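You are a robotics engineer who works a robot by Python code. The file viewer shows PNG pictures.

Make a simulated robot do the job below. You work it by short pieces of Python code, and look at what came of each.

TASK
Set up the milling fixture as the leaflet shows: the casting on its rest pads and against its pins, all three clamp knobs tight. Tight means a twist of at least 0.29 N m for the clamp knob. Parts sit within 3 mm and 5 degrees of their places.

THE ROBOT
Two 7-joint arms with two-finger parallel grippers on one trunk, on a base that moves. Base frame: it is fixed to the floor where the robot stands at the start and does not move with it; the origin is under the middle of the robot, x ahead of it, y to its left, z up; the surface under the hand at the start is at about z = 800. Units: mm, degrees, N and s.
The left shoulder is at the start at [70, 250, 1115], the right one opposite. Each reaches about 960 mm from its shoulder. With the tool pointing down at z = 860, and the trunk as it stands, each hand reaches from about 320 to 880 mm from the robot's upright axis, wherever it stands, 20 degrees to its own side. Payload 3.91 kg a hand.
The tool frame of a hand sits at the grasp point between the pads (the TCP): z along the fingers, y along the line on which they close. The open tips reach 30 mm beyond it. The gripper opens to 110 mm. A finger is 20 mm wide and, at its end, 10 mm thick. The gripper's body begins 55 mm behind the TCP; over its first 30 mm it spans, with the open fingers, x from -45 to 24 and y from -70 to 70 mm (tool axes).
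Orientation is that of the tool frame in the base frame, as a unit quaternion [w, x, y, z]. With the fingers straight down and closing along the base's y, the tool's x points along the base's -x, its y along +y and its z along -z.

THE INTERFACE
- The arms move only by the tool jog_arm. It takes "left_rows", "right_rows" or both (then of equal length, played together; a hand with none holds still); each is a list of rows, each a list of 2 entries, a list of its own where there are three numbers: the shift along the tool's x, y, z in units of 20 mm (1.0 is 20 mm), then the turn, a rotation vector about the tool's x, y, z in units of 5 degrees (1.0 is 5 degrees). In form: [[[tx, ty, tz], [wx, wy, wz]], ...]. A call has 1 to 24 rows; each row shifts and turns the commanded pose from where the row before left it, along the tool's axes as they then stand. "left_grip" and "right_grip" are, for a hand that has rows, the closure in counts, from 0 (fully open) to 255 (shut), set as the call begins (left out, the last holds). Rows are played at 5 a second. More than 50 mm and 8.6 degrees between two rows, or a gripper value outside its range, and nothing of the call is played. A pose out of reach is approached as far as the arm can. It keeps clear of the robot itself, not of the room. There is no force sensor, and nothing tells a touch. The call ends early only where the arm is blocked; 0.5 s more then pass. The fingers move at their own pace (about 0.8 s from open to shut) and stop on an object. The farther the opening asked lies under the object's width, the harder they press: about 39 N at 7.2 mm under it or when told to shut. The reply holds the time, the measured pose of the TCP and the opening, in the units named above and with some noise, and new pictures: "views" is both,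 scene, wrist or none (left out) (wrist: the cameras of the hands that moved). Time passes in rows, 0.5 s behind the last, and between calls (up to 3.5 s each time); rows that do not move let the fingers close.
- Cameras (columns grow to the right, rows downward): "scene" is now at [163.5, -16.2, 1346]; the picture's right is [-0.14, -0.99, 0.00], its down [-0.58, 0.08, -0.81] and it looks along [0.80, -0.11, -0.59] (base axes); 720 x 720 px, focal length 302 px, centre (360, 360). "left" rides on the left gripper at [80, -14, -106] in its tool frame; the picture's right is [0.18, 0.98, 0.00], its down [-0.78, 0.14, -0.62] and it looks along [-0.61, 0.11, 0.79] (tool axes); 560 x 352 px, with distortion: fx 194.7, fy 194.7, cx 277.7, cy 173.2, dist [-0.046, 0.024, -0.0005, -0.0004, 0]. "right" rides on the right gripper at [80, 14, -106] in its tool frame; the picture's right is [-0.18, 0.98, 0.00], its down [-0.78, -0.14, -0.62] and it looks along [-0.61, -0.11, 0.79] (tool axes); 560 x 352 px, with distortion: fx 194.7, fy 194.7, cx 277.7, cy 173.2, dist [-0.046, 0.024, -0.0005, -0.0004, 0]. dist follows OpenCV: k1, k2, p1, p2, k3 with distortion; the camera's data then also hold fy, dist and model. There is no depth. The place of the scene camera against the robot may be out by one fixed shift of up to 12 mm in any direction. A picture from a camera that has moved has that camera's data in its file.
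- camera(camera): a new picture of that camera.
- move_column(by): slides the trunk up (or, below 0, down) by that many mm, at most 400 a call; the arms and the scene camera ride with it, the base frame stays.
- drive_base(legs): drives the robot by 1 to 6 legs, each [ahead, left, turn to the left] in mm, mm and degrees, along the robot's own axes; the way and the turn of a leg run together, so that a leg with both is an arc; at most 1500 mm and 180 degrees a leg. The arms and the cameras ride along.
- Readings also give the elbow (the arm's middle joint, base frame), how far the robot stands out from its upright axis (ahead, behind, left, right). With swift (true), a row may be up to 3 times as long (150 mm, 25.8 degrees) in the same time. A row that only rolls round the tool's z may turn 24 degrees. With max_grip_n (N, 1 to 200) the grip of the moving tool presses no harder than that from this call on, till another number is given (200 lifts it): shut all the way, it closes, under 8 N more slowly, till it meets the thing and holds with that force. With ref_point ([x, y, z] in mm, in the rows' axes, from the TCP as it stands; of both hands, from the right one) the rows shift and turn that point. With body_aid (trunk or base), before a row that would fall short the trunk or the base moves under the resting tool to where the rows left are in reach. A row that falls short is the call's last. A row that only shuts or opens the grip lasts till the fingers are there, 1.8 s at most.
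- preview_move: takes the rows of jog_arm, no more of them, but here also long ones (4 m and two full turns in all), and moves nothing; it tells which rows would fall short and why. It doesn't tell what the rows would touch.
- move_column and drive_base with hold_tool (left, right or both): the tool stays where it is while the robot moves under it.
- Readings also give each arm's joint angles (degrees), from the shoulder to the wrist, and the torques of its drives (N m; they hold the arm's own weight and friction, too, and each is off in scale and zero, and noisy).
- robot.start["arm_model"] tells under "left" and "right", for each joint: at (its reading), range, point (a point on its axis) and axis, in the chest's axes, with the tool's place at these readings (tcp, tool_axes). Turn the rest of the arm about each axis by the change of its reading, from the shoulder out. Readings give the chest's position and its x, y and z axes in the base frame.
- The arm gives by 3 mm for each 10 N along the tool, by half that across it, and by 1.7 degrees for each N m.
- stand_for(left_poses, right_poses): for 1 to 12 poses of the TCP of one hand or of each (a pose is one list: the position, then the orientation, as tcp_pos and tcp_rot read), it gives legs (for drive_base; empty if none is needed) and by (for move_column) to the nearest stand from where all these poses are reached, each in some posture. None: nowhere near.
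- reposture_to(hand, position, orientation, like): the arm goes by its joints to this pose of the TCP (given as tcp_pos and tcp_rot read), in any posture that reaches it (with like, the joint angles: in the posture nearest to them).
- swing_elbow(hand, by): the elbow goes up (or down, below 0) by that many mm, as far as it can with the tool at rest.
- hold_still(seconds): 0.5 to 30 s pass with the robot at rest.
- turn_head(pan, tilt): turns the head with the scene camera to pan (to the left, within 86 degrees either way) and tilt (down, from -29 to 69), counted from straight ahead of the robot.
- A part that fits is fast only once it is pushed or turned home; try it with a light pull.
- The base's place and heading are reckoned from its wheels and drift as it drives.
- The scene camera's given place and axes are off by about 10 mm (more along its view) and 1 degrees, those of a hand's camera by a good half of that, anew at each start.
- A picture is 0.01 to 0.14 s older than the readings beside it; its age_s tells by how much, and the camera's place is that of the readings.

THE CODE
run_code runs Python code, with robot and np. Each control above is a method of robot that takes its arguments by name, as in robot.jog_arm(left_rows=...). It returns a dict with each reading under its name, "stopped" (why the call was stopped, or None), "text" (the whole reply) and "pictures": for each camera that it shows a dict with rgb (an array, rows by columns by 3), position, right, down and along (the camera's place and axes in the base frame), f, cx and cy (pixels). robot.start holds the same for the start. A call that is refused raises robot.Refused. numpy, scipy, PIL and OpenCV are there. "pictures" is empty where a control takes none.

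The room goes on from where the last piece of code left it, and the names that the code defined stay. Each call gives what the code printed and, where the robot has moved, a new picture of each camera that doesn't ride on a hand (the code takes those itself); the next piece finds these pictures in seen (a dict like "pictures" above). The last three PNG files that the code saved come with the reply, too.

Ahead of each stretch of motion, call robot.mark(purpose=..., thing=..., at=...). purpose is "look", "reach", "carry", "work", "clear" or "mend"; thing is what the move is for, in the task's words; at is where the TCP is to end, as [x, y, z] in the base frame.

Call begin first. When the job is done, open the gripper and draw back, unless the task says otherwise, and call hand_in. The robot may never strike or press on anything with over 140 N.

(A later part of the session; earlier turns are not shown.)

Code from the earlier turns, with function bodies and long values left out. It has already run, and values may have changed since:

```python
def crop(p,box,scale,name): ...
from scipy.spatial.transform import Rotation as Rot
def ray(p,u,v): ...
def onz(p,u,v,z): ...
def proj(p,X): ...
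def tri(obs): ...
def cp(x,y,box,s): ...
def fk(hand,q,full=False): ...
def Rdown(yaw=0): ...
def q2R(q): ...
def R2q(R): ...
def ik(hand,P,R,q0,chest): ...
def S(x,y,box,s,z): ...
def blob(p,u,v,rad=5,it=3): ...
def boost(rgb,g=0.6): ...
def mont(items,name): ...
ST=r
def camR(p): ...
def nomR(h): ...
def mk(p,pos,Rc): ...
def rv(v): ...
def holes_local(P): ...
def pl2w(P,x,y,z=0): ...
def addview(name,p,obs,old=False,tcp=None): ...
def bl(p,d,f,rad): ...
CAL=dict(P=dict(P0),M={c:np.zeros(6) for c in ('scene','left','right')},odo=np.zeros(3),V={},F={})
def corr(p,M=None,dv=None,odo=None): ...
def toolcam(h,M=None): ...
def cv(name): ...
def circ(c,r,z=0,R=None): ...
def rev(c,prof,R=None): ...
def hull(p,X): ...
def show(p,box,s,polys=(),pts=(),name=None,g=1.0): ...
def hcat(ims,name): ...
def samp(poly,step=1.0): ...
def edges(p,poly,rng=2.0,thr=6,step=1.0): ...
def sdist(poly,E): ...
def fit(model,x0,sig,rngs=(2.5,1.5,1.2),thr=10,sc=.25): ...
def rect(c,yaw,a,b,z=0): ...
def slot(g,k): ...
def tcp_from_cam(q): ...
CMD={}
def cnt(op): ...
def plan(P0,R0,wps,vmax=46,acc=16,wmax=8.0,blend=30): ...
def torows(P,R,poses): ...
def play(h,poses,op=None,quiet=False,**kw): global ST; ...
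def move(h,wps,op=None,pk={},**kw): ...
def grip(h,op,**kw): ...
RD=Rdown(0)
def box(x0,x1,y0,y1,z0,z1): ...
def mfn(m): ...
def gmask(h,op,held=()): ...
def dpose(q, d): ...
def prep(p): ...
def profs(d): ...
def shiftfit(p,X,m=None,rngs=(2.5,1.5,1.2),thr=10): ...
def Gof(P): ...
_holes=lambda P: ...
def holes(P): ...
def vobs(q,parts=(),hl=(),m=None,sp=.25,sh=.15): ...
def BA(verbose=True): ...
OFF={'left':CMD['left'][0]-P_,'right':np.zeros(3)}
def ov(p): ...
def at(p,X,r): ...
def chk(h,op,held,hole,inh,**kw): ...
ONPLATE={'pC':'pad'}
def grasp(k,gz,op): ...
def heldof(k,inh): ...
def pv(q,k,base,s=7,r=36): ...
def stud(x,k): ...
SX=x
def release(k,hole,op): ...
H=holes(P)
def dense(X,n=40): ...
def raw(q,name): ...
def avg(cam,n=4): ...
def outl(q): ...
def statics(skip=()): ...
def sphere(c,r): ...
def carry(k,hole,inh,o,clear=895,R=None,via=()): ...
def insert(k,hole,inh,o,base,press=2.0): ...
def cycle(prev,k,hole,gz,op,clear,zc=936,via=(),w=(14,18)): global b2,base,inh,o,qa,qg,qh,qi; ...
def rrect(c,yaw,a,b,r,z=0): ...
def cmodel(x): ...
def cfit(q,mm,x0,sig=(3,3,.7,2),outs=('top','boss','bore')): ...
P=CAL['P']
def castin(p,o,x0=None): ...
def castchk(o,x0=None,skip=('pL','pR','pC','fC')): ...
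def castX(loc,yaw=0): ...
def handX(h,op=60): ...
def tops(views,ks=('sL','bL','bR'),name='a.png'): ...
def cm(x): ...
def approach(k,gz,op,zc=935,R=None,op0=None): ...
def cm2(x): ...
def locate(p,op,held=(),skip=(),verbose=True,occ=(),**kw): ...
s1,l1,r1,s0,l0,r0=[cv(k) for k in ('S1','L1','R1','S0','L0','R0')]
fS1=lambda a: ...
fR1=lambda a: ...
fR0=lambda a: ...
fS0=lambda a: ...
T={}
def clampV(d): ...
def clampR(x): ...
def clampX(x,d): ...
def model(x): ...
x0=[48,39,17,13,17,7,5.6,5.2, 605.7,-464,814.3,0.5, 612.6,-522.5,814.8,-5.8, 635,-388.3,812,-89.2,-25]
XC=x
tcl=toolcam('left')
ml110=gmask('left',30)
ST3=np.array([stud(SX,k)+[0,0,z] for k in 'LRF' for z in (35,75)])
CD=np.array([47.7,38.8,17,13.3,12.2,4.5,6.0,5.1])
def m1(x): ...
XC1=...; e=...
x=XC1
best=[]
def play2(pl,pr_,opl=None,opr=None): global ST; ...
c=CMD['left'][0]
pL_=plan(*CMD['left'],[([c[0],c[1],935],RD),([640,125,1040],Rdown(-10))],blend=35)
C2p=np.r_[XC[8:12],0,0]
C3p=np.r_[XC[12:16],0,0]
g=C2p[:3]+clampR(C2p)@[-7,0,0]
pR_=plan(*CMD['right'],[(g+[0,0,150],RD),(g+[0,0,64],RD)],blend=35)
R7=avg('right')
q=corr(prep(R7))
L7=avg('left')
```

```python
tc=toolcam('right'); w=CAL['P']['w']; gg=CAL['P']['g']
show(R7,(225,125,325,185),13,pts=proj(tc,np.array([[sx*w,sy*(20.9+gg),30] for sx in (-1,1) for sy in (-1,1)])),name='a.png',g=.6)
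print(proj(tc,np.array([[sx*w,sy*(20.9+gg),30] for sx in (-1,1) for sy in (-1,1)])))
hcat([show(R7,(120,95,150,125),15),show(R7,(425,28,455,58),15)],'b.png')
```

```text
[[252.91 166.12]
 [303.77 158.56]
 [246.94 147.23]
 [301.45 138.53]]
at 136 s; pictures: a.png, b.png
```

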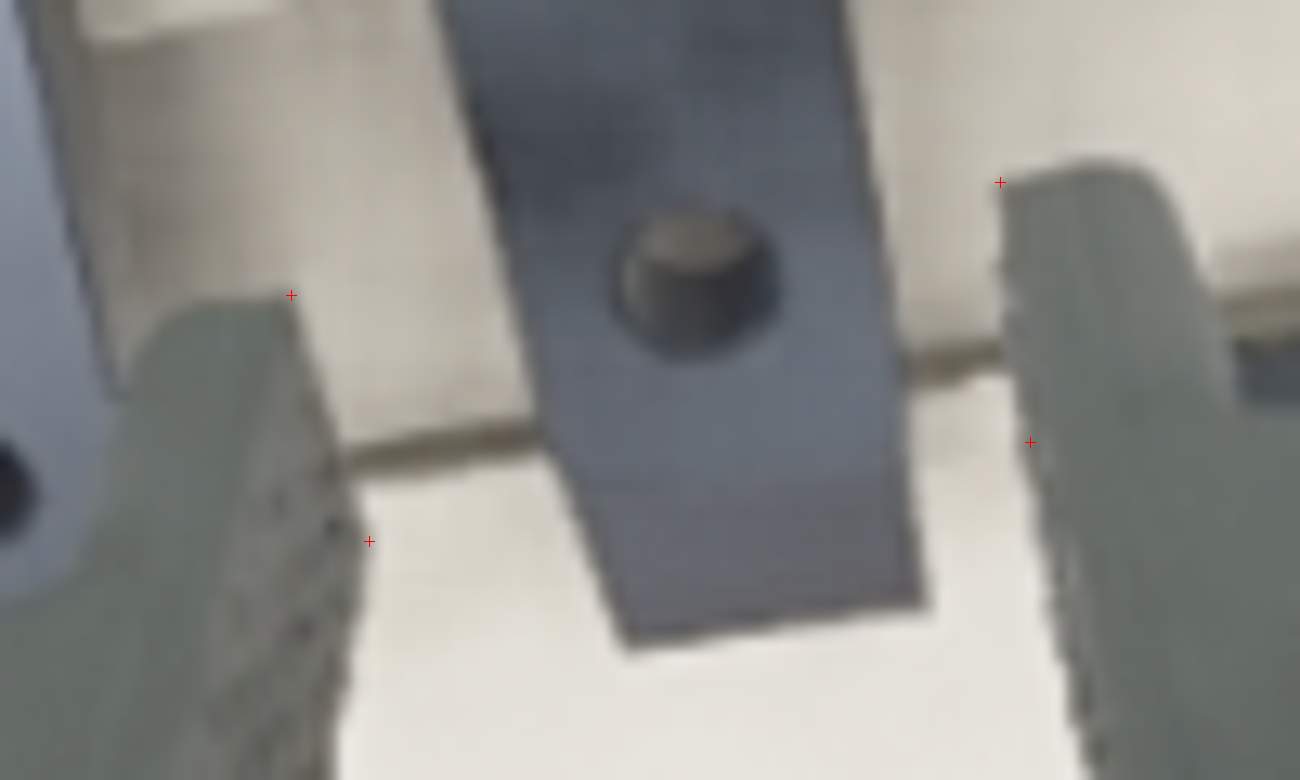

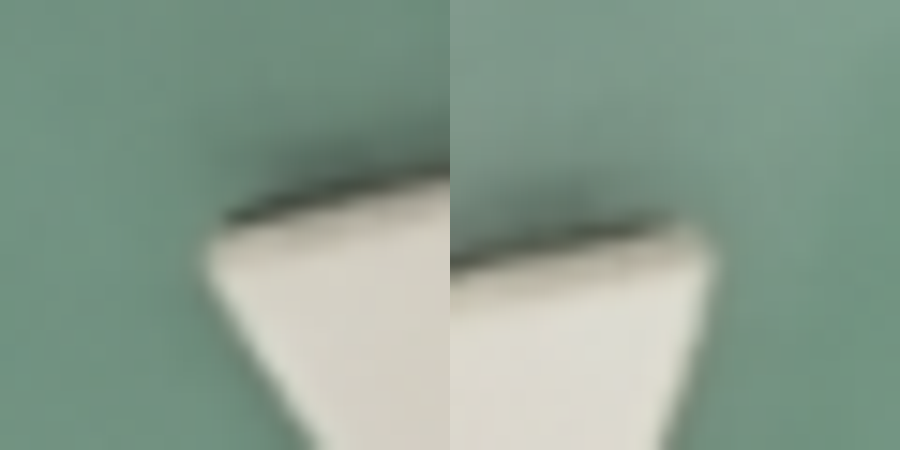

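```python
q7=corr(R7); m7=mfn(gmask('right',41.8))
def model(x):
    d=x[:8]; o=[]; qq=dpose(q7,x[21:27])
    for xx in (np.r_[x[8:12],0,0],np.r_[x[12:16],0,0],np.r_[x[16:21],0]):
        for p in (s1,r1,r0,qq):
            m=m7 if p is qq else None
            Xs=clampX(xx,d); o.append((p,Xs[0],m))
            if xx[4]==0 or p is r1: o+=[(p,Xs[1],m),(p,Xs[2],m)]
    return o
x,*e=fit(model,np.r_[CD,XC[8:16],XC1[:5],np.zeros(6)],[2,2,2,1,2,2,1,1, 2,2,3,3, 2,2,3,3, 3,3,3,3,5, .8,.8,.8,.12,.12,.12],rngs=(2,1.2)); print(x,e)
CD=x[:8]; C2p=np.r_[x[8:12],0,0]; C3p=np.r_[x[12:16],0,0]; C1p=np.r_[x[16:21],0]
qq=dpose(q7,x[21:27]); P_,R_=tcp_from_cam(qq); OFF['right']=CMD['right'][0]-P_; print(P_,OFF['right'],np.degrees(Rot.from_matrix(R_@RD.T).as_rotvec()))
show(qq,(180,75,420,200),6,[hull(qq,X) for xx in (C2p,C3p,C1p) for X in clampX(xx,CD)],name='a.png',g=.7)
```

```text
[  48.09   38.57   12.46   13.78   12.18    3.94    6.14    5.43  606.42 -464.32  817.15    0.3   613.6  -523.42  817.14   -6.55  635.86 -389.11  813.29
  -88.44  -24.09    0.03    0.17   -0.61   -0.19   -0.      0.01] [array([0.13, 0.22, 1.21, 0.05, 0.27, 0.38, 0.08, 0.07, 0.12, 0.11, 0.26, 0.13, 0.13, 0.15, 0.31, 0.15, 0.23, 0.2 , 0.39, 0.2 , 0.78, 0.16, 0.23, 0.26, 0.16,
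       0.11, 0.08]), np.float64(0.1818806372711841), 1941]
[ 598.65 -464.83  882.73] [ 0.64  0.46 -1.46] [-0.11  0.17  0.19]
at 136 s; pictures: a.png
```

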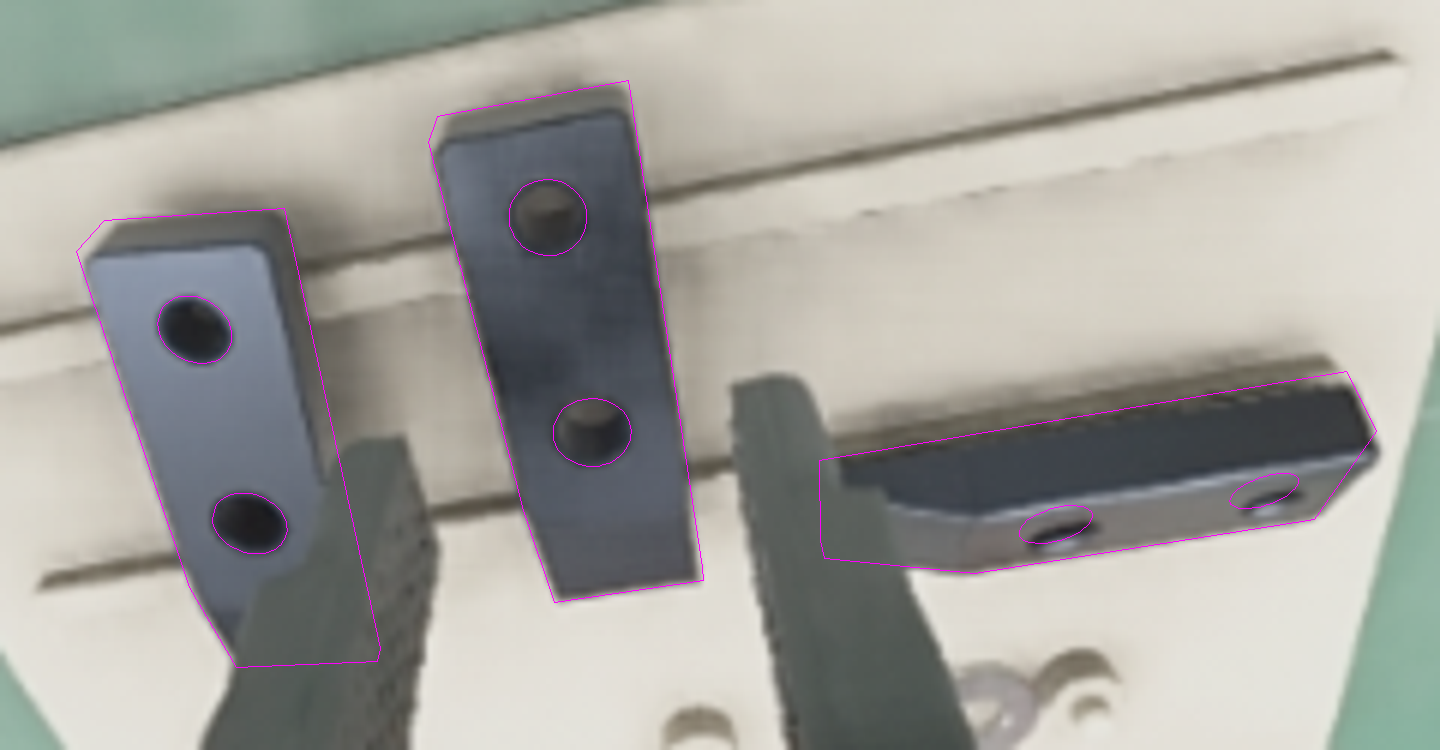

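```python
FL=np.diag([-1,1,-1.])
def clampin(p,o,x0,sig=(2,.7,.5,1,.5,1)):
    """clamp pose in the tool frame; x[:3] stud hole on the bottom face, angles in flipped axes"""
    tc=prep(mk(p,toolcam('right')['position'],camR(toolcam('right')))); mm=mfn(gmask('right',o))
    def parts(x): return [np.array(x[:3])+X@FL.T for X in clampX(np.r_[0,0,0,x[3:]],CD)]
    def mdl(x):
        X=parts(x); return [(tc,X[0],mm),(tc,X[1],None),(tc,X[2],None),(tc,X[1],None),(tc,X[2],None)]
    x,*e=fit(mdl,x0,sig,rngs=(3,2,1.2)); print('in hand',x,e)
    return x,parts(x)
def clampchk(o,xin,k,refit=True,name='a.png',skip=(),occ=()):
    p=avg('right')
    if refit: x,X=clampin(p,o,xin)
    else: x=xin; X=[np.array(x[:3])+X@FL.T for X in clampX(np.r_[0,0,0,x[3:]],CD)]
    q=locate(p,o,[X[0]],skip=skip,occ=occ); P_,R_=tcp_from_cam(q)
    c=P_+R_@x[:3]; R=R_@FL@clampR(x); s=stud(SX,k); hp=H[{'L':'nL','R':'nR','F':'fC'}[k]]
    yaw=np.degrees(np.arctan2(R[1,0],R[0,0])); want=P['pyaw']+(180 if k=='F' else 0); dy=(yaw-want+180)%360-180
    print('stud hole - stud',c-s,'heel hole - post',c+R@[-35,0,0]-hp,'yaw err %.2f'%dy,'up',R[:,2].round(3),'cmd-actual',CMD['right'][0]-P_)
    show(q,(80,0,480,240),3.2,outl(q)+[hull(q,P_+Y@R_.T) for Y in X],name=name,g=.75)
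    return x,c-s,dy,q
g=C2p[:3]+clampR(C2p)@[-7,0,31]
move('right',[(g+OFF['right']+[0,0,18],RD),(g+OFF['right'],RD,12)],op=42,pk=dict(blend=4))
r=grip('right',0); o=r['right_opening']
p=avg('right'); xin,X=clampin(p,o,[-7,0,31,0,0,0]); tc=mk(p,toolcam('right')['position'],camR(toolcam('right')))
show(tc,(200,80,360,220),6,[hull(tc,Y) for Y in X],name='b.png',g=.7)
assert 24<o<29
s=stud(SX,'R'); RP=Rdown(1.1)
robot.mark(purpose='carry',thing='strap clamp',at=(s+[-7,0,61]).round(1).tolist())
c=CMD['right'][0]; t=s-RP@xin[:3]+[1.0,0.3,-1]
move('right',[(c+[0,0,12],RD,14),([c[0],c[1],940],RD),([t[0],t[1],940],RP),(t+[0,0,65],RP,20)],op=0,pk=dict(blend=35))
xin,d,dy,q=clampchk(o,xin,'R')
```

```text
t=137.3 right rows=4 cmd=[ 600.1 -463.9  846.7] read-cmd=[-0.5  0.4  1.4] rot=[0.1 0.2 0.2] op=41.8 q=[75, 74, -86, 123, 81, -83, 49] tq=[12.21, 2.95, 7.8, 0.65, -0.18, -0.12, -0.28]
t=138.1 right rows=1 cmd=[ 600.1 -463.9  846.7] read-cmd=[-1.7  0.9  0.3] rot=[ 0.  -0.1  0.1] op=27.9 q=[75, 74, -86, 123, 80, -83, 49] tq=[12.21, 2.41, 8.02, 0.34, -0.24, -0.24, -0.19]
in hand [-6.21  0.15 29.88  0.3  -0.62 -0.3 ] [array([0.17, 0.09, 0.26, 0.12, 0.46, 0.22]), np.float64(0.15290488402830515), 271]
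t=141.6 right rows=13 cmd=[ 617.2 -163.1  918.3] read-cmd=[-0.6  0.7  0.2] rot=[ 0.1  0.1 -0.1] op=27.9 q=[85, 30, -86, 117, 87, -94, 86] tq=[20.75, -1.41, 8.93, -0.32, -0.25, -0.1, -0.22]
in hand [-6.55  0.22 30.03  0.22  0.55 -0.05] [array([0.22, 0.09, 0.3 , 0.13, 0.6 , 0.25]), np.float64(0.19181781442250076), 267]
locate n=532 objs=10 med=0.30 d [-1.22 -0.46 -0.62  0.18  0.03 -0.1 ] sd [0.17 0.14 0.22]
stud hole - stud [ 0.43  1.19 64.4 ] heel hole - post [ 0.38  1.22 64.43] yaw err -0.05 up [ 0.   -0.01  1.  ] cmd-actual [ 0.85 -0.71 -0.56]
at 142 s; pictures: scene, b.png, a.png
```

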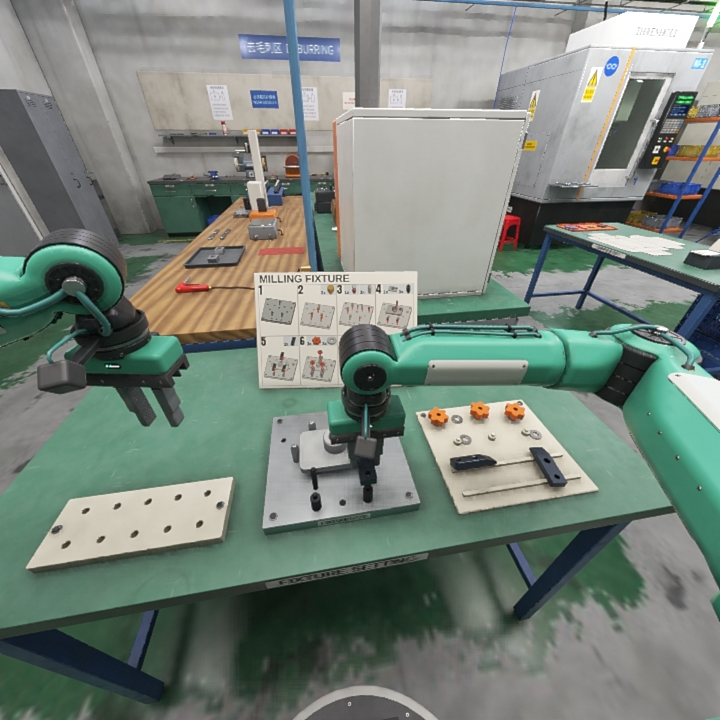

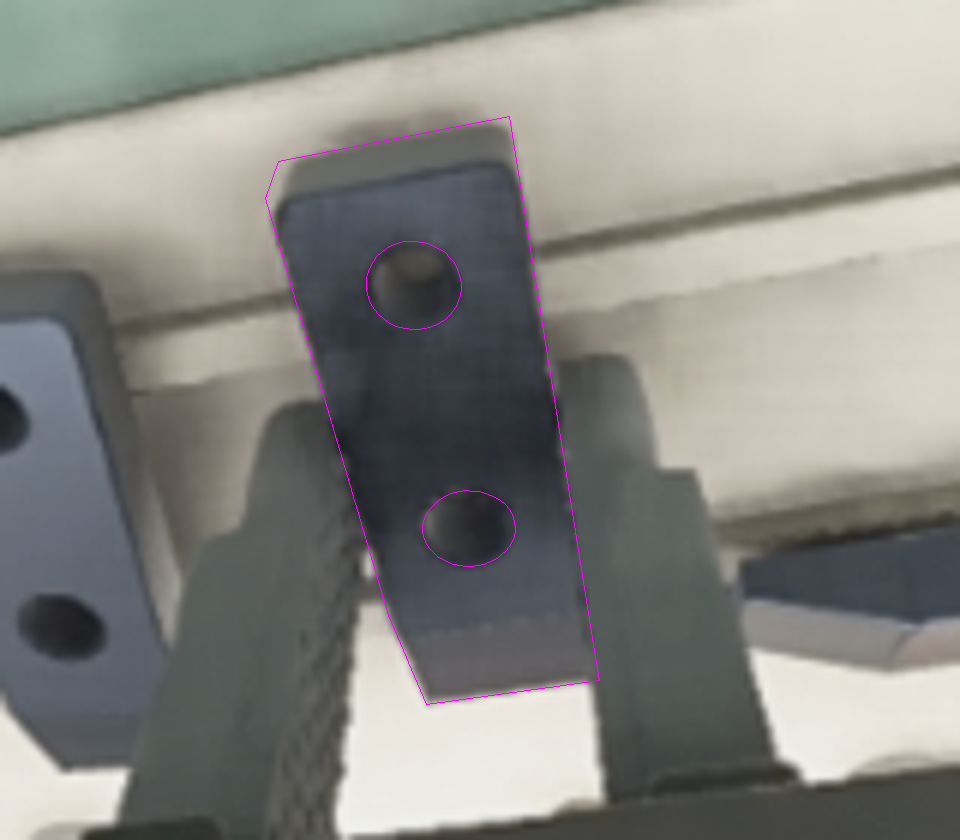

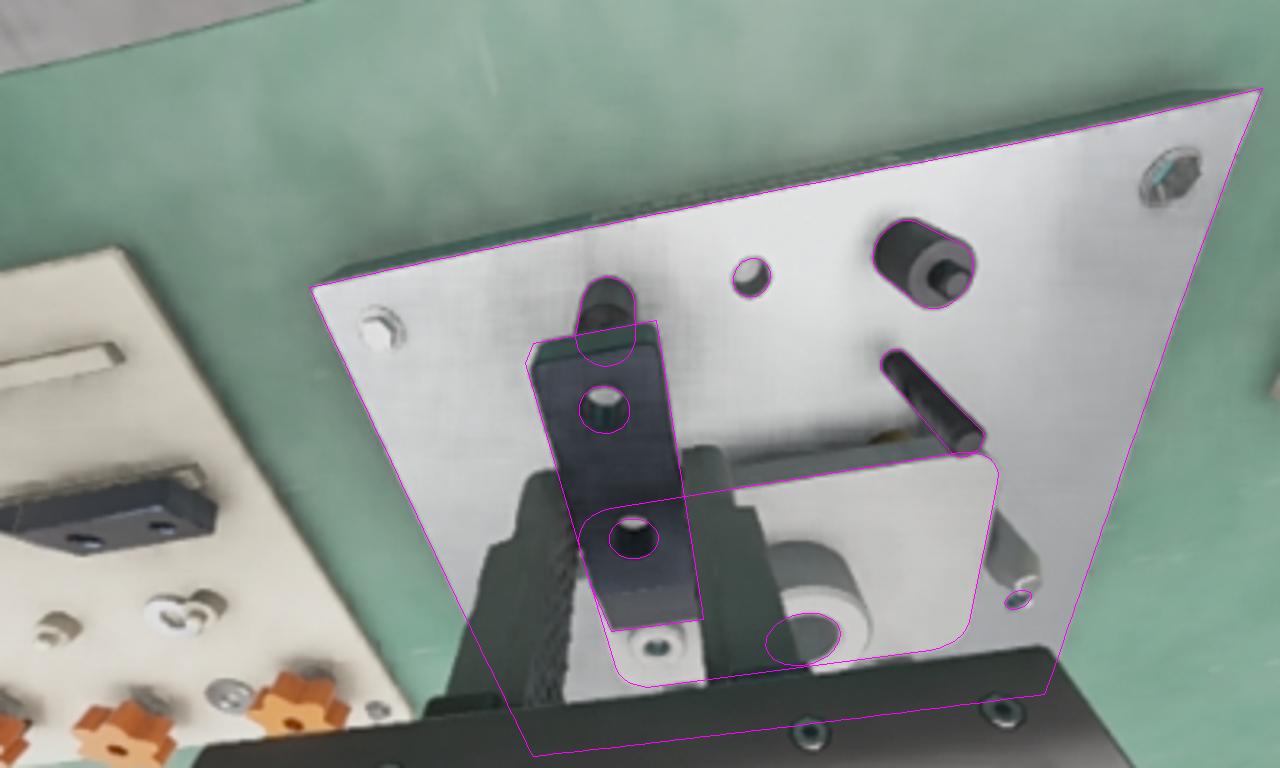

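```python
c,R=CMD['right']
move('right',[(c+[-d[0],-d[1],-3],R,8),(c+[-d[0],-d[1],46-d[2]],R,7)],op=0,pk=dict(blend=2))
xin,d,dy,q=clampchk(o,xin,'R',name='b.png')
assert abs(d[2]-46)<2.5 and np.abs(d[:2]).max()<2
c,R=CMD['right']
move('right',[(c+[-d[0],-d[1],-3],R,8),(c+[-d[0],-d[1],28.3-d[2]],R,6)],op=0,pk=dict(blend=2))
xin,d,dy,q=clampchk(o,xin,'R')
```

```text
t=142.7 right rows=4 cmd=[ 616.8 -164.3  899.9] read-cmd=[-1.7  0.6  0. ] rot=[ 0.1  0.1 -0.1] op=27.9 q=[84, 30, -87, 117, 85, -92, 86] tq=[21.04, -0.98, 8.21, 0.28, -0.21, -0.39, -0.24]
in hand [-6.59  0.2  30.14  0.27  0.04 -0.12] [array([0.2 , 0.08, 0.26, 0.11, 0.49, 0.22]), np.float64(0.12159032486249799), 270]
locate n=463 objs=8 med=0.32 d [-0.29 -1.58  0.2   0.13  0.02 -0.07] sd [0.15 0.15 0.22]
stud hole - stud [ 0.12 -0.85 45.98] heel hole - post [ 0.07 -0.87 46.04] yaw err 0.03 up [ 0.   -0.01  1.  ] cmd-actual [ 0.71  0.2  -0.67]
t=143.7 right rows=4 cmd=[ 616.7 -163.4  882.2] read-cmd=[-1.6 -0.1  4.5] rot=[ 0.1  0.  -0.1] op=27.9 q=[83, 30, -88, 117, 84, -92, 86] tq=[18.08, -1.03, 6.52, -0.04, -0.28, -0.27, -0.22]
in hand [-6.43  0.19 30.03  0.27 -0.25 -0.2 ] [array([0.19, 0.09, 0.28, 0.12, 0.48, 0.22]), np.float64(0.10897681918559754), 217]
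locate n=437 objs=7 med=0.32 d [ 0.35 -1.43  0.08  0.13  0.02 -0.06] sd [0.14 0.14 0.2 ]
stud hole - stud [-0.02 -0.19 32.03] heel hole - post [-0.07 -0.21 31.96] yaw err 0.04 up [-0.  0.  1.] cmd-actual [ 0.65  0.32 -4.27]
at 144 s; pictures: scene, b.png, a.png
```

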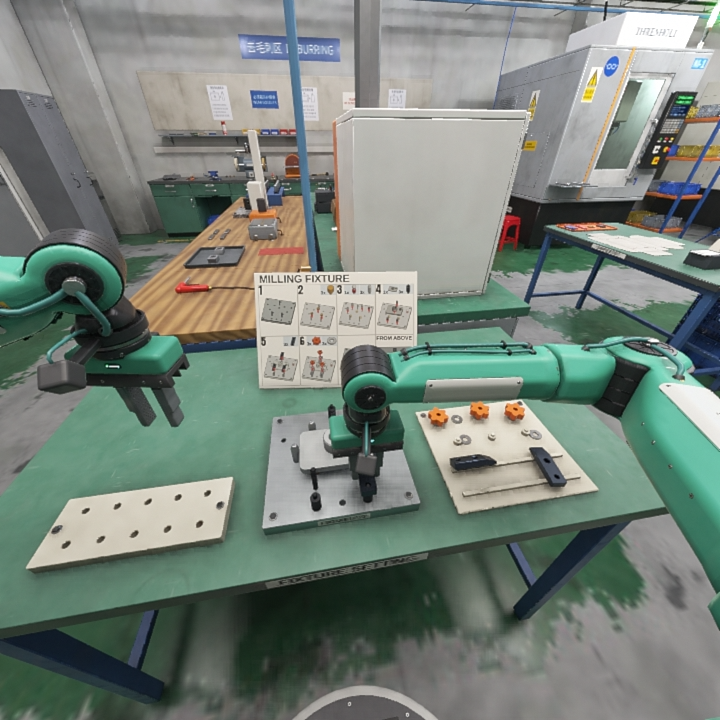

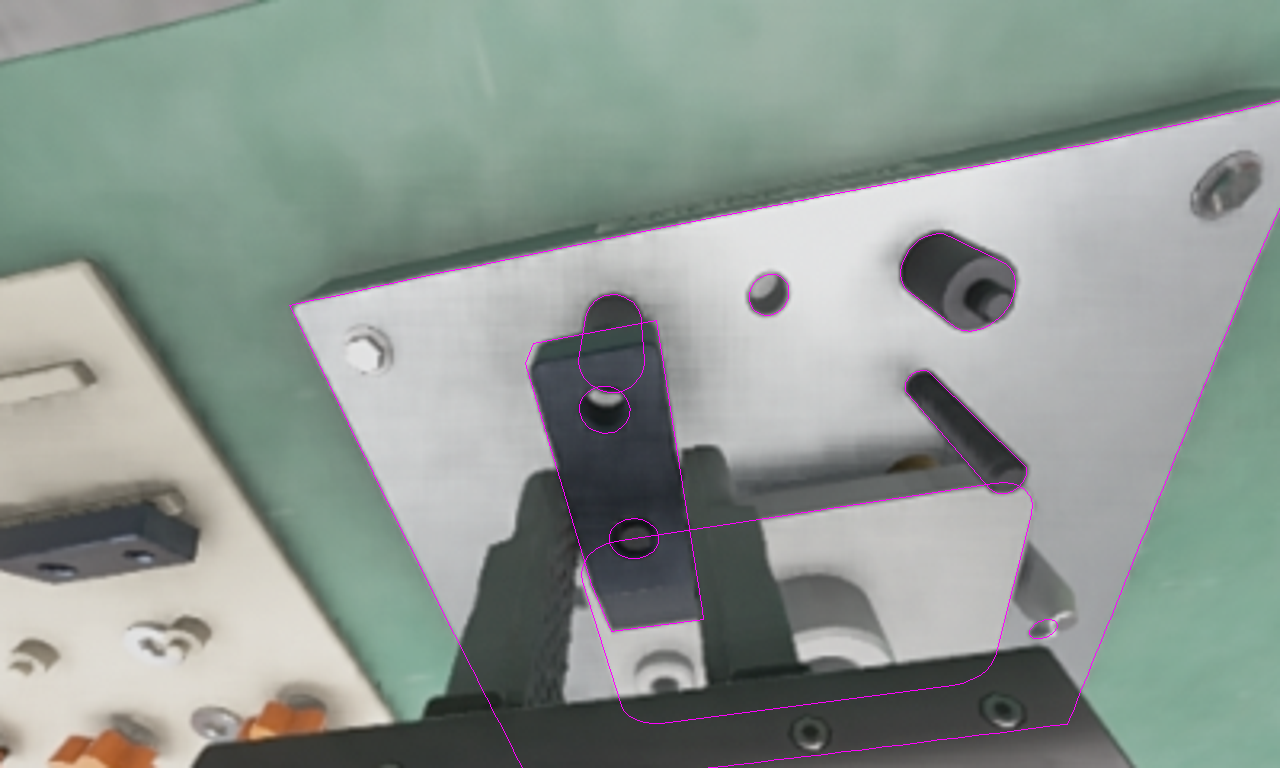

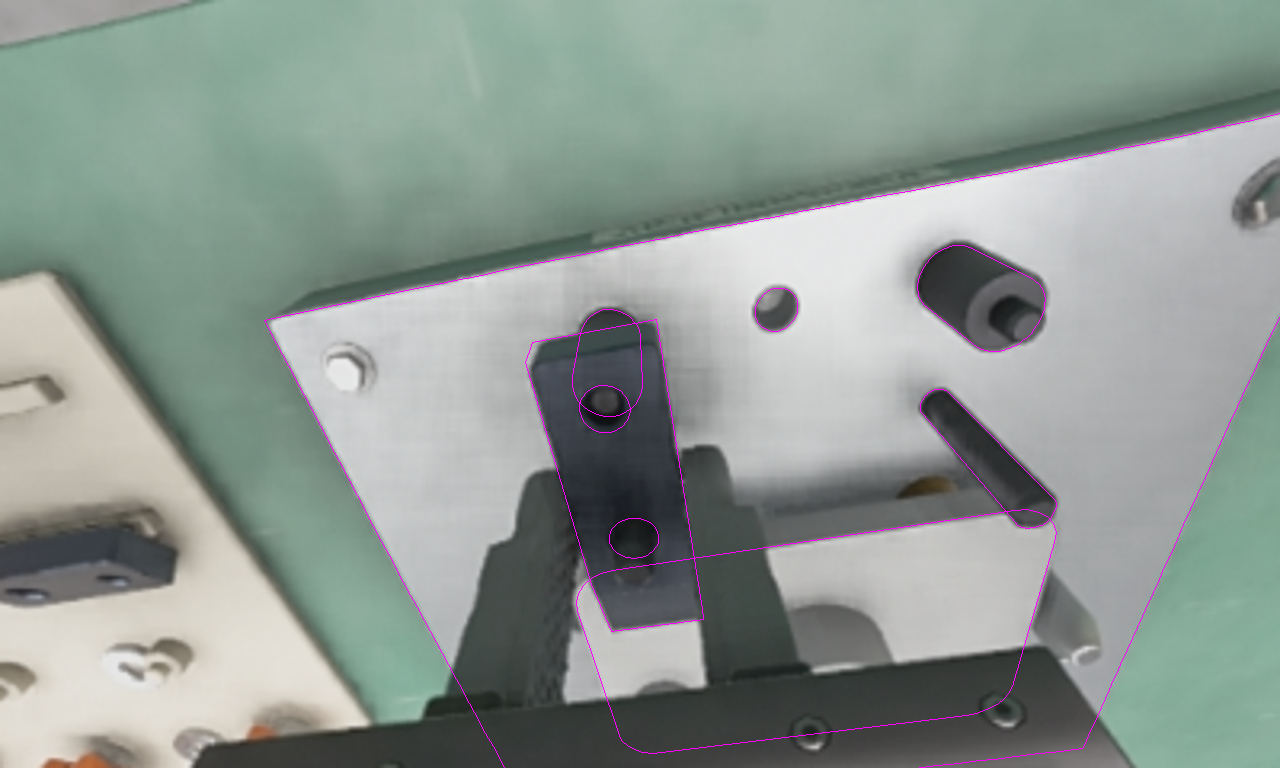

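```python
CD[4]=14.0; CD[5]=5.8; C3p[2]-=1.82; xin[2]+=1.82
XC1[:3]-=clampR(XC1)[:,2]*1.8
robot.mark(purpose='clear',thing='strap clamp',at=(stud(SX,'R')+[-7,0,110]).round(1).tolist())
grip('right',41)
CLAMPS={'R':np.r_[stud(SX,'R')+[0,0,30.2],P['pyaw'],0,0]}
g=C3p[:3]+clampR(C3p)@[-7,0,0]; R3=Rdown(C3p[3]); c=CMD['right'][0]
robot.mark(purpose='reach',thing='strap clamp',at=(g+[0,0,32]).round(1).tolist())
move('right',[([c[0],c[1],935],None),([g[0],g[1],935],R3),(g+[0.7,0.4,62],R3)],op=41,pk=dict(blend=35))
def clampsee(p,op,x0,sig=(3,3,.8,2,.01,.01)):
    q=corr(prep(p)); mm=mfn(gmask('right',op))
    def mdl(x):
        X=clampX(x,CD); return [(q,X[0],mm),(q,X[1],mm),(q,X[2],mm),(q,X[1],mm),(q,X[2],mm)]
    x,*e=fit(mdl,x0,sig,rngs=(3,2,1.2)); P_,R_=tcp_from_cam(q); print('clamp',x,e,'tcp',P_,'cmd-actual',CMD['right'][0]-P_)
    show(q,(130,40,430,240),4,[hull(q,Y) for Y in clampX(x,CD)],name='a.png',g=.7)
    return x,P_,q
R8=avg('right'); x,P_,q8=clampsee(R8,41,C3p)
```

```text
t=144.3 right rows=1 cmd=[ 616.7 -163.4  882.2] read-cmd=[-1.2  0.2  0.9] rot=[ 0.1  0.1 -0.1] op=41.7 q=[82, 30, -88, 117, 83, -92, 86] tq=[20.3, -0.56, 8.43, 0.71, -0.18, -0.18, -0.12]
t=148.0 right rows=13 cmd=[ 607.3 -522.2  877.3] read-cmd=[-1.4 -0.2  1.2] rot=[-0.2  0.1  0.1] op=41.7 q=[75, 80, -81, 119, 85, -86, 46] tq=[11.75, 2.21, 8.03, -0.02, -0.13, -0.31, -0.14]
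clamp [ 613.67 -523.06  816.02   -6.32    0.     -0.  ] [array([0.14, 0.07, 0.28, 0.12, 0.01, 0.01]), np.float64(0.17199272711606584), 354] tcp [ 605.96 -521.84  879.49] cmd-actual [ 1.38 -0.38 -2.17]
at 148 s; pictures: scene, a.png
```

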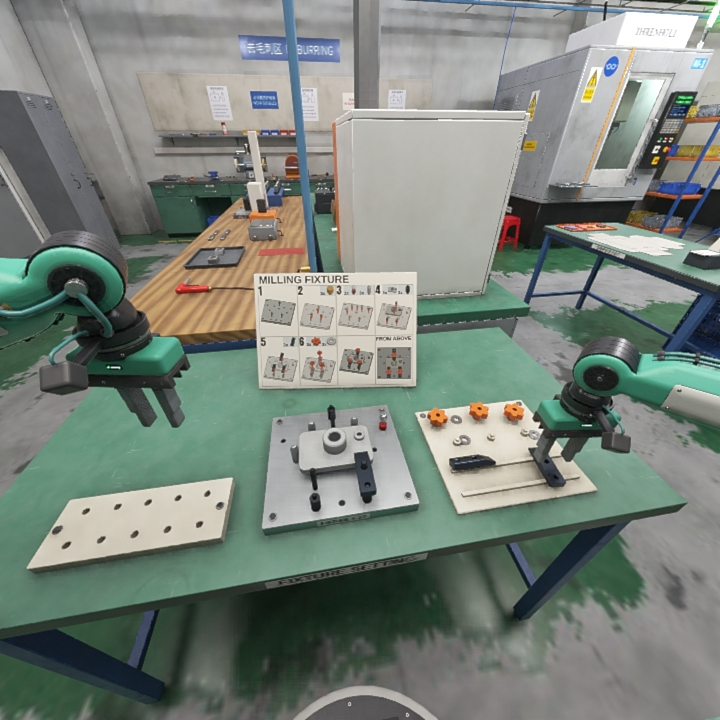

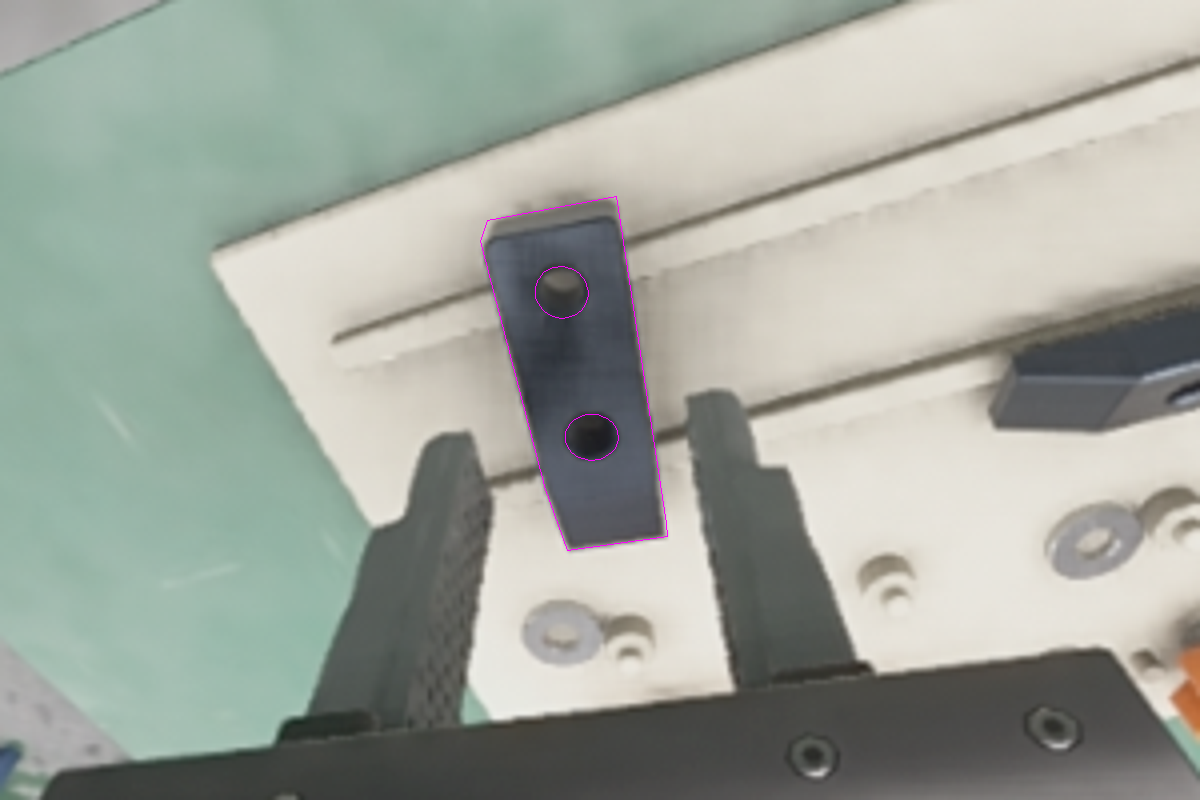

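```python
g=x[:3]+clampR(x)@[-7,0,31.5]; off=CMD['right'][0]-P_
move('right',[(g+off+[0,0,18],R3),(g+off,R3,12)],op=41,pk=dict(blend=4))
r=grip('right',0); o=r['right_opening']; assert 26<o<29
p=avg('right'); xin,X=clampin(p,o,[-7,0,31.7,0,0,0])
s=stud(SX,'L'); RP=Rdown(1.1)
robot.mark(purpose='carry',thing='strap clamp',at=(s+[-7,0,62]).round(1).tolist())
c=CMD['right'][0]; t=s-RP@xin[:3]+[0.8,0,-0.7]
move('right',[(c+[0,0,12],R3,14),([c[0],c[1],938],R3),([t[0],t[1],938],RP),(t+[0,0,64],RP,20)],op=0,pk=dict(blend=30))
def occs(): return [clampX(v,CD)[0] for v in CLAMPS.values()]
ONPLATE['nR']=None
xin,d,dy,q=clampchk(o,xin,'L',occ=occs())
```

```text
t=149.3 right rows=4 cmd=[ 608.1 -522.7  845.4] read-cmd=[-1.2  0.3  1.3] rot=[-0.3  0.2  0.1] op=41.7 q=[77, 79, -88, 118, 82, -82, 46] tq=[11.61, 2.17, 8.03, -0.04, -0.18, -0.15, -0.17]
t=149.8 right rows=1 cmd=[ 608.1 -522.7  845.4] read-cmd=[-1.3  0.4  1.2] rot=[-0.1  0.2  0.1] op=27.8 q=[77, 79, -88, 118, 83, -82, 46] tq=[11.75, 2.02, 8.21, 0.21, -0.35, -0.18, -0.16]
in hand [-5.99 -0.09 30.77 -0.06 -0.24  0.06] [array([0.2 , 0.12, 0.27, 0.18, 0.5 , 0.26]), np.float64(0.2275041178073765), 275]
t=154.2 right rows=16 cmd=[615.2 -73.4 918.5] read-cmd=[-2.8  0.8  0.4] rot=[ 0.1  0.2 -0.1] op=27.8 q=[84, 16, -86, 109, 86, -94, 91] tq=[21.56, -2.26, 9.08, -0.59, -0.13, -0.21, -0.21]
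in hand [-6.51  0.17 31.44  0.24  1.53 -0.83] [array([0.2 , 0.1 , 0.29, 0.14, 0.54, 0.26]), np.float64(0.17804704263490057), 269]
locate n=541 objs=12 med=0.18 d [-0.24 -0.69  0.3   0.15  0.03 -0.07] sd [0.16 0.17 0.13]
stud hole - stud [-0.38  1.09 64.54] heel hole - post [-0.43  1.08 64.22] yaw err 0.01 up [-0.01 -0.03  1.  ] cmd-actual [ 1.53 -0.79 -1.93]
at 154 s; pictures: scene, a.png
```

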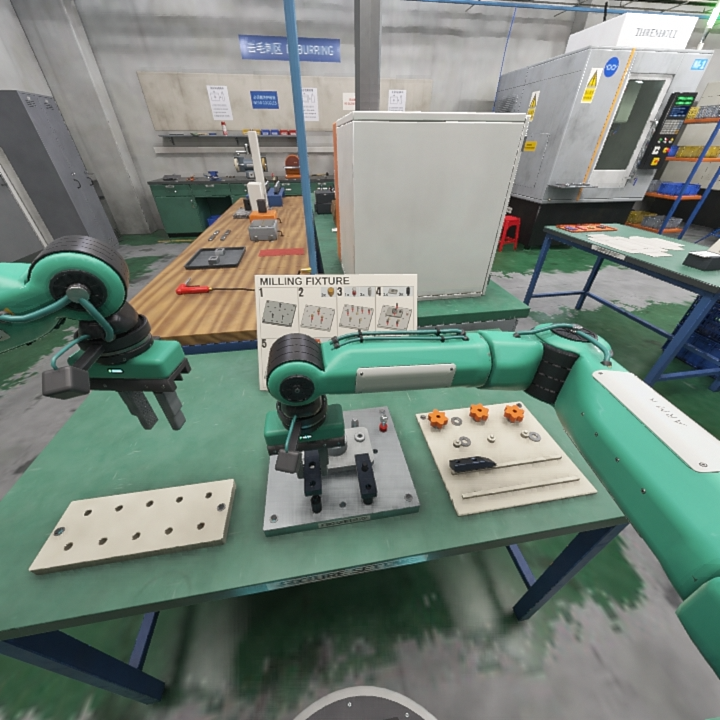

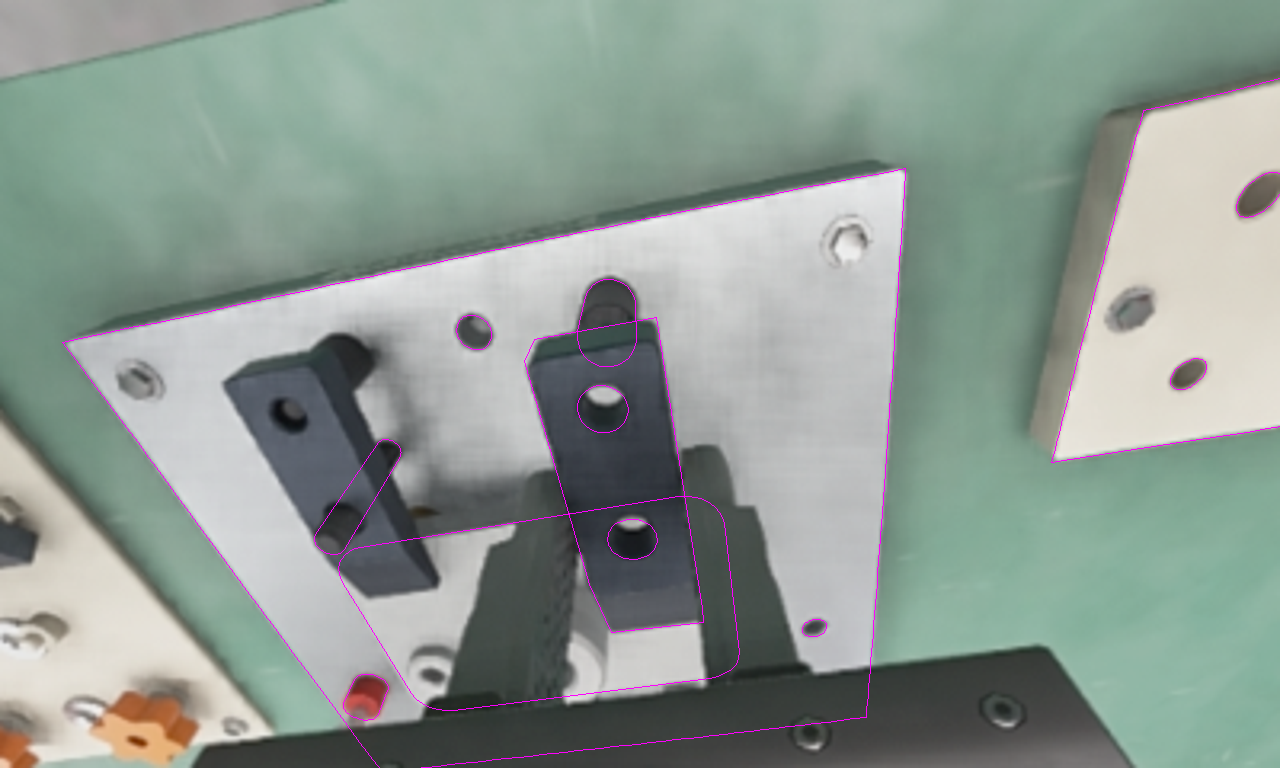

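```python
c,R=CMD['right']
move('right',[(c+[-d[0],-0.6,-3],R,8),(c+[-d[0],-0.6,29.0-d[2]],R,7)],op=0,pk=dict(blend=2))
xin,d,dy,q=clampchk(o,xin,'L',occ=occs())
# look again at the leaning clamp in the close views
l7=locate(L7,30.6,skip=['studR']); 
q8=corr(R8)
def m1(x):
    o_=[]
    for p,m in ((s1,None),(r1,None),(r0,None),(s0,None)):
        Xs=clampX(x,CD); o_.append((p,Xs[0],m))
        if p is r1: o_+=[(p,Xs[1],None),(p,Xs[2],None)]
    return o_
x,*e=fit(m1,XC1,[2,2,2,2,5,.5],rngs=(1.5,1.2)); print(XC1,x,e); XC1=x
hcat([show(p,at(p,x[:3]+[0,0,7],r_),s_,[hull(p,X) for X in clampX(x,CD)],g=.7) for p,r_,s_ in ((r1,32,7),(s1,28,8),(qq,60,4))],'b.png')
```

```text
t=155.7 right rows=6 cmd=[615.6 -74.  882.9] read-cmd=[-0.5 -0.4  2.8] rot=[-0.   0.3 -0.1] op=27.8 q=[82, 17, -88, 108, 82, -92, 91] tq=[20.96, -1.83, 8.38, 0.12, -0.32, -0.17, -0.23]
in hand [-6.34  0.13 31.33  0.35  1.02 -1.  ] [array([0.19, 0.09, 0.28, 0.13, 0.54, 0.24]), np.float64(0.17704948673120136), 222]
locate n=438 objs=9 med=0.20 d [-0.15 -0.46  0.14  0.1   0.12 -0.14] sd [0.11 0.14 0.1 ]
stud hole - stud [ 0.76 -0.34 29.78] heel hole - post [ 0.71 -0.4  29.32] yaw err 0.10 up [-0.01 -0.02  1.  ] cmd-actual [ 0.63 -0.   -2.6 ]
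locate n=1075 objs=21 med=0.22 d [-0.25  1.06 -0.1   0.16  0.    0.04] sd [0.29 0.22 0.14]
[ 634.07 -388.33  814.01  -88.65  -30.2     0.38] [ 634.19 -389.12  813.79  -88.61  -27.87    0.21] [array([0.18, 0.21, 0.35, 0.33, 0.91, 0.46]), np.float64(0.25202780665508395), 410]
at 156 s; pictures: scene, a.png, b.png
```

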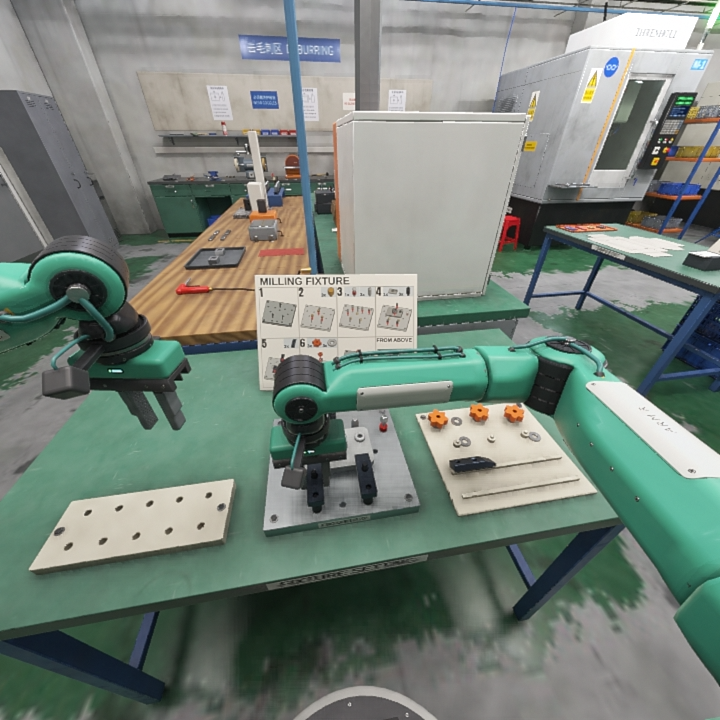

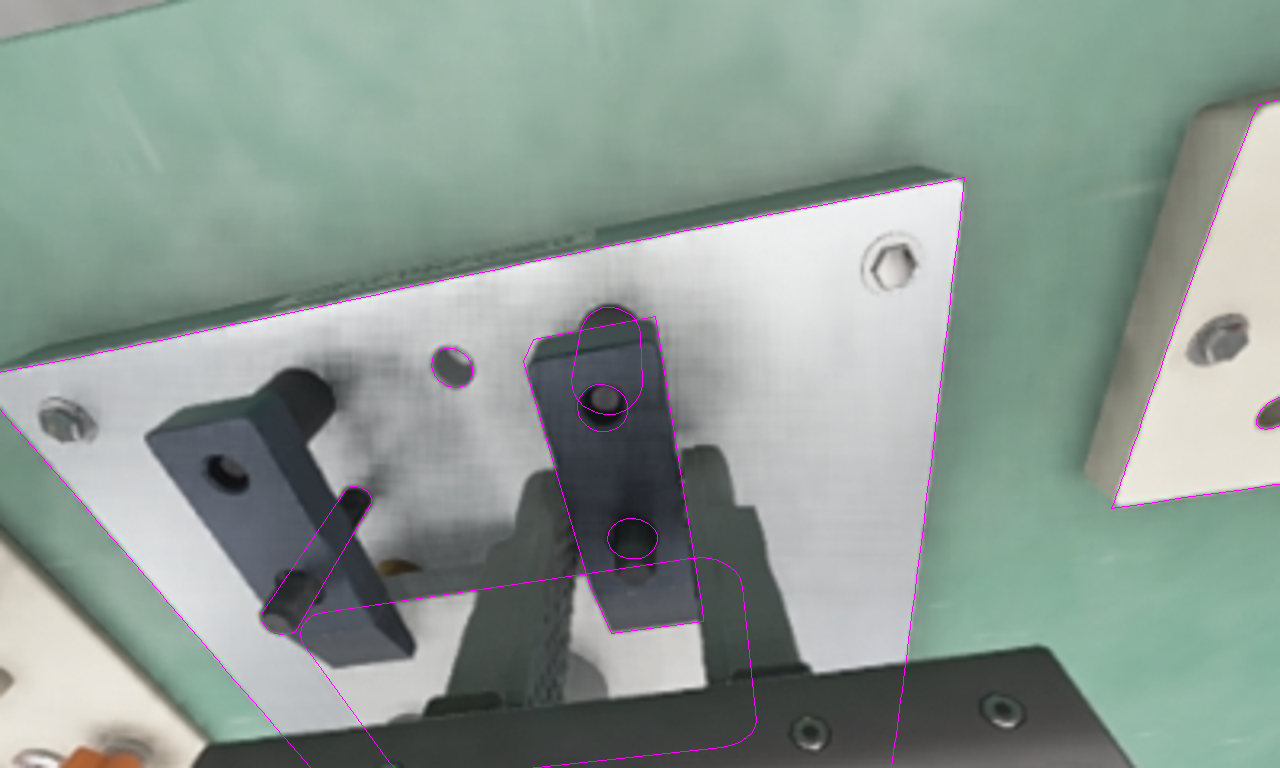

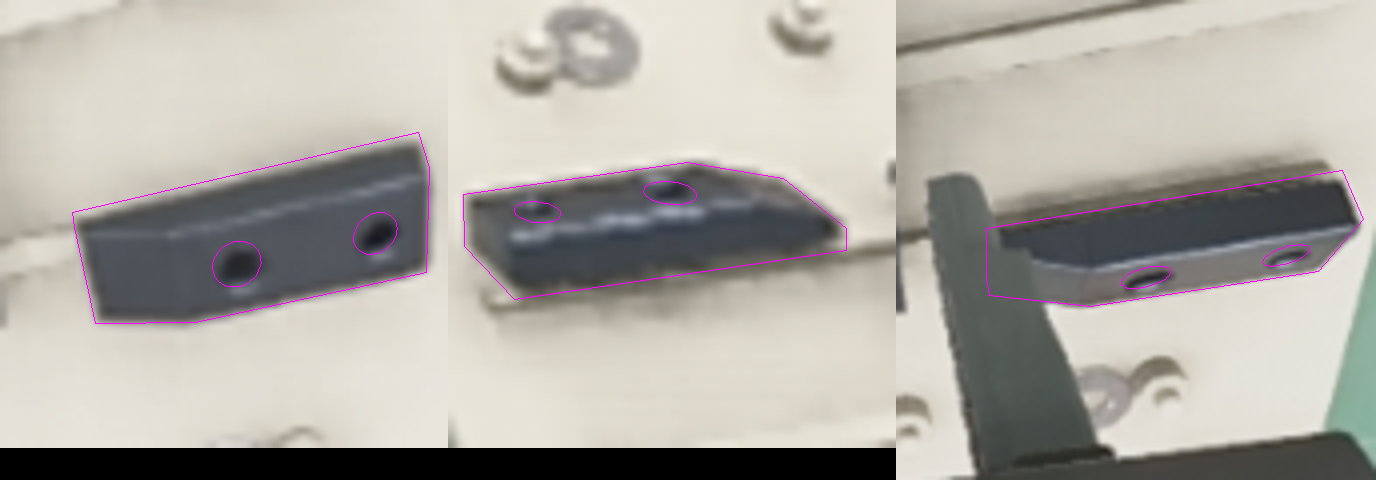

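```python
robot.mark(purpose='clear',thing='strap clamp',at=(stud(SX,'L')+[-7,0,110]).round(1).tolist())
grip('right',38)
CLAMPS['L']=np.r_[stud(SX,'L')+[0,0,30.0],P['pyaw'],0,0]; ONPLATE['nL']=None
C1p=np.r_[634.2,-388.7,814.0,-88.6,-29,0]
RT=clampR(C1p)@rv([0,0,180])@FL; print(RT.round(2))
g=C1p[:3]+clampR(C1p)@[-7,0,37]; up=-RT[:,2]; c=CMD['right'][0]
robot.mark(purpose='reach',thing='strap clamp',at=g.round(1).tolist())
hov=g+up*24+[1.0,0,-1.6]
poses=plan(*CMD['right'],[([c[0],c[1],938],None),(hov+up*62,RT),(hov,RT,25)],blend=30)
rows=torows(*CMD['right'],poses); print(len(rows),robot.preview_move(right_rows=rows)['text'])
```

```text
t=156.3 right rows=1 cmd=[615.6 -74.  882.9] read-cmd=[-1.1  0.1  2.6] rot=[-0.1 -0.2  0. ] op=37.7 q=[82, 17, -88, 109, 82, -92, 91] tq=[21.37, -1.56, 9.05, 0.64, -0.27, -0.16, -0.16]
[[ 0.02 -0.87 -0.48]
 [-1.   -0.02 -0.01]
 [ 0.    0.48 -0.87]]
18 every row is in reach
at 156 s; pictures: scene
```

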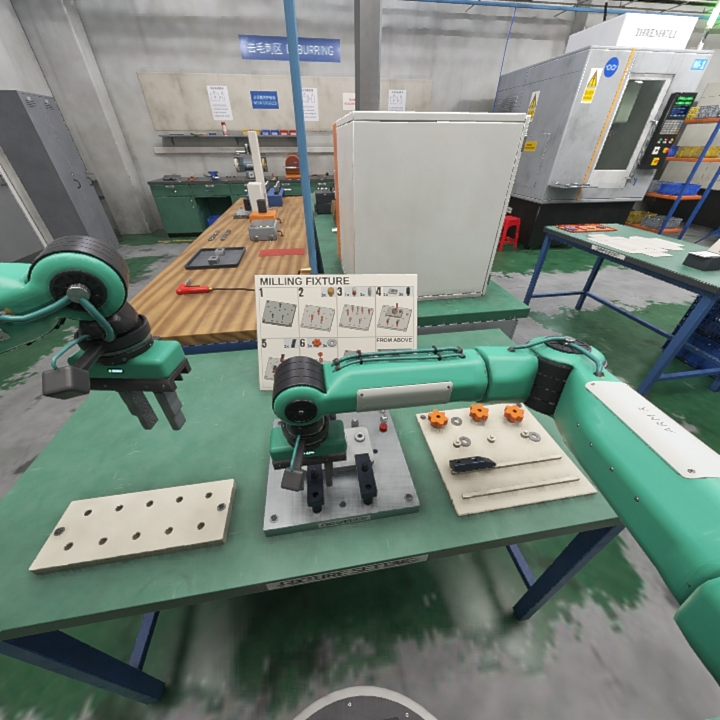

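```python
play('right',poses,op=33.5)
R9=avg('right'); x,P_,q9=clampsee(R9,33.5,C1p,sig=(2,2,1,2,1.5,.5))
R_=tcp_from_cam(q9)[1]; print('in tool',R_.T@(x[:3]-P_),np.degrees(Rot.from_matrix(R_.T@clampR(x)@rv([0,0,180])@FL).as_rotvec()))
S9=avg('scene'); show(S9,(420,380,560,500),6,name='b.png')
```

```text
t=160.9 right rows=18 cmd=[ 664.6 -381.   865.8] read-cmd=[-0.3  1.1  1.5] rot=[-0.   0.3  0.1] op=33.8 q=[85, 49, -95, 97, 107, -101, -42] tq=[20.2, -0.83, 8.77, -0.22, 0.18, -0.57, -0.14]
clamp [ 632.37 -388.04  813.35  -88.59  -31.63    0.17] [array([0.21, 0.19, 0.39, 0.2 , 0.53, 0.38]), np.float64(0.20263387603207694), 358] tcp [ 662.3  -379.61  868.23] cmd-actual [ 2.29 -1.37 -2.48]
in tool [ 7.55 -0.44 62.63] [-2.43 -0.29  0.09]
at 161 s; pictures: scene, a.png, b.png
```

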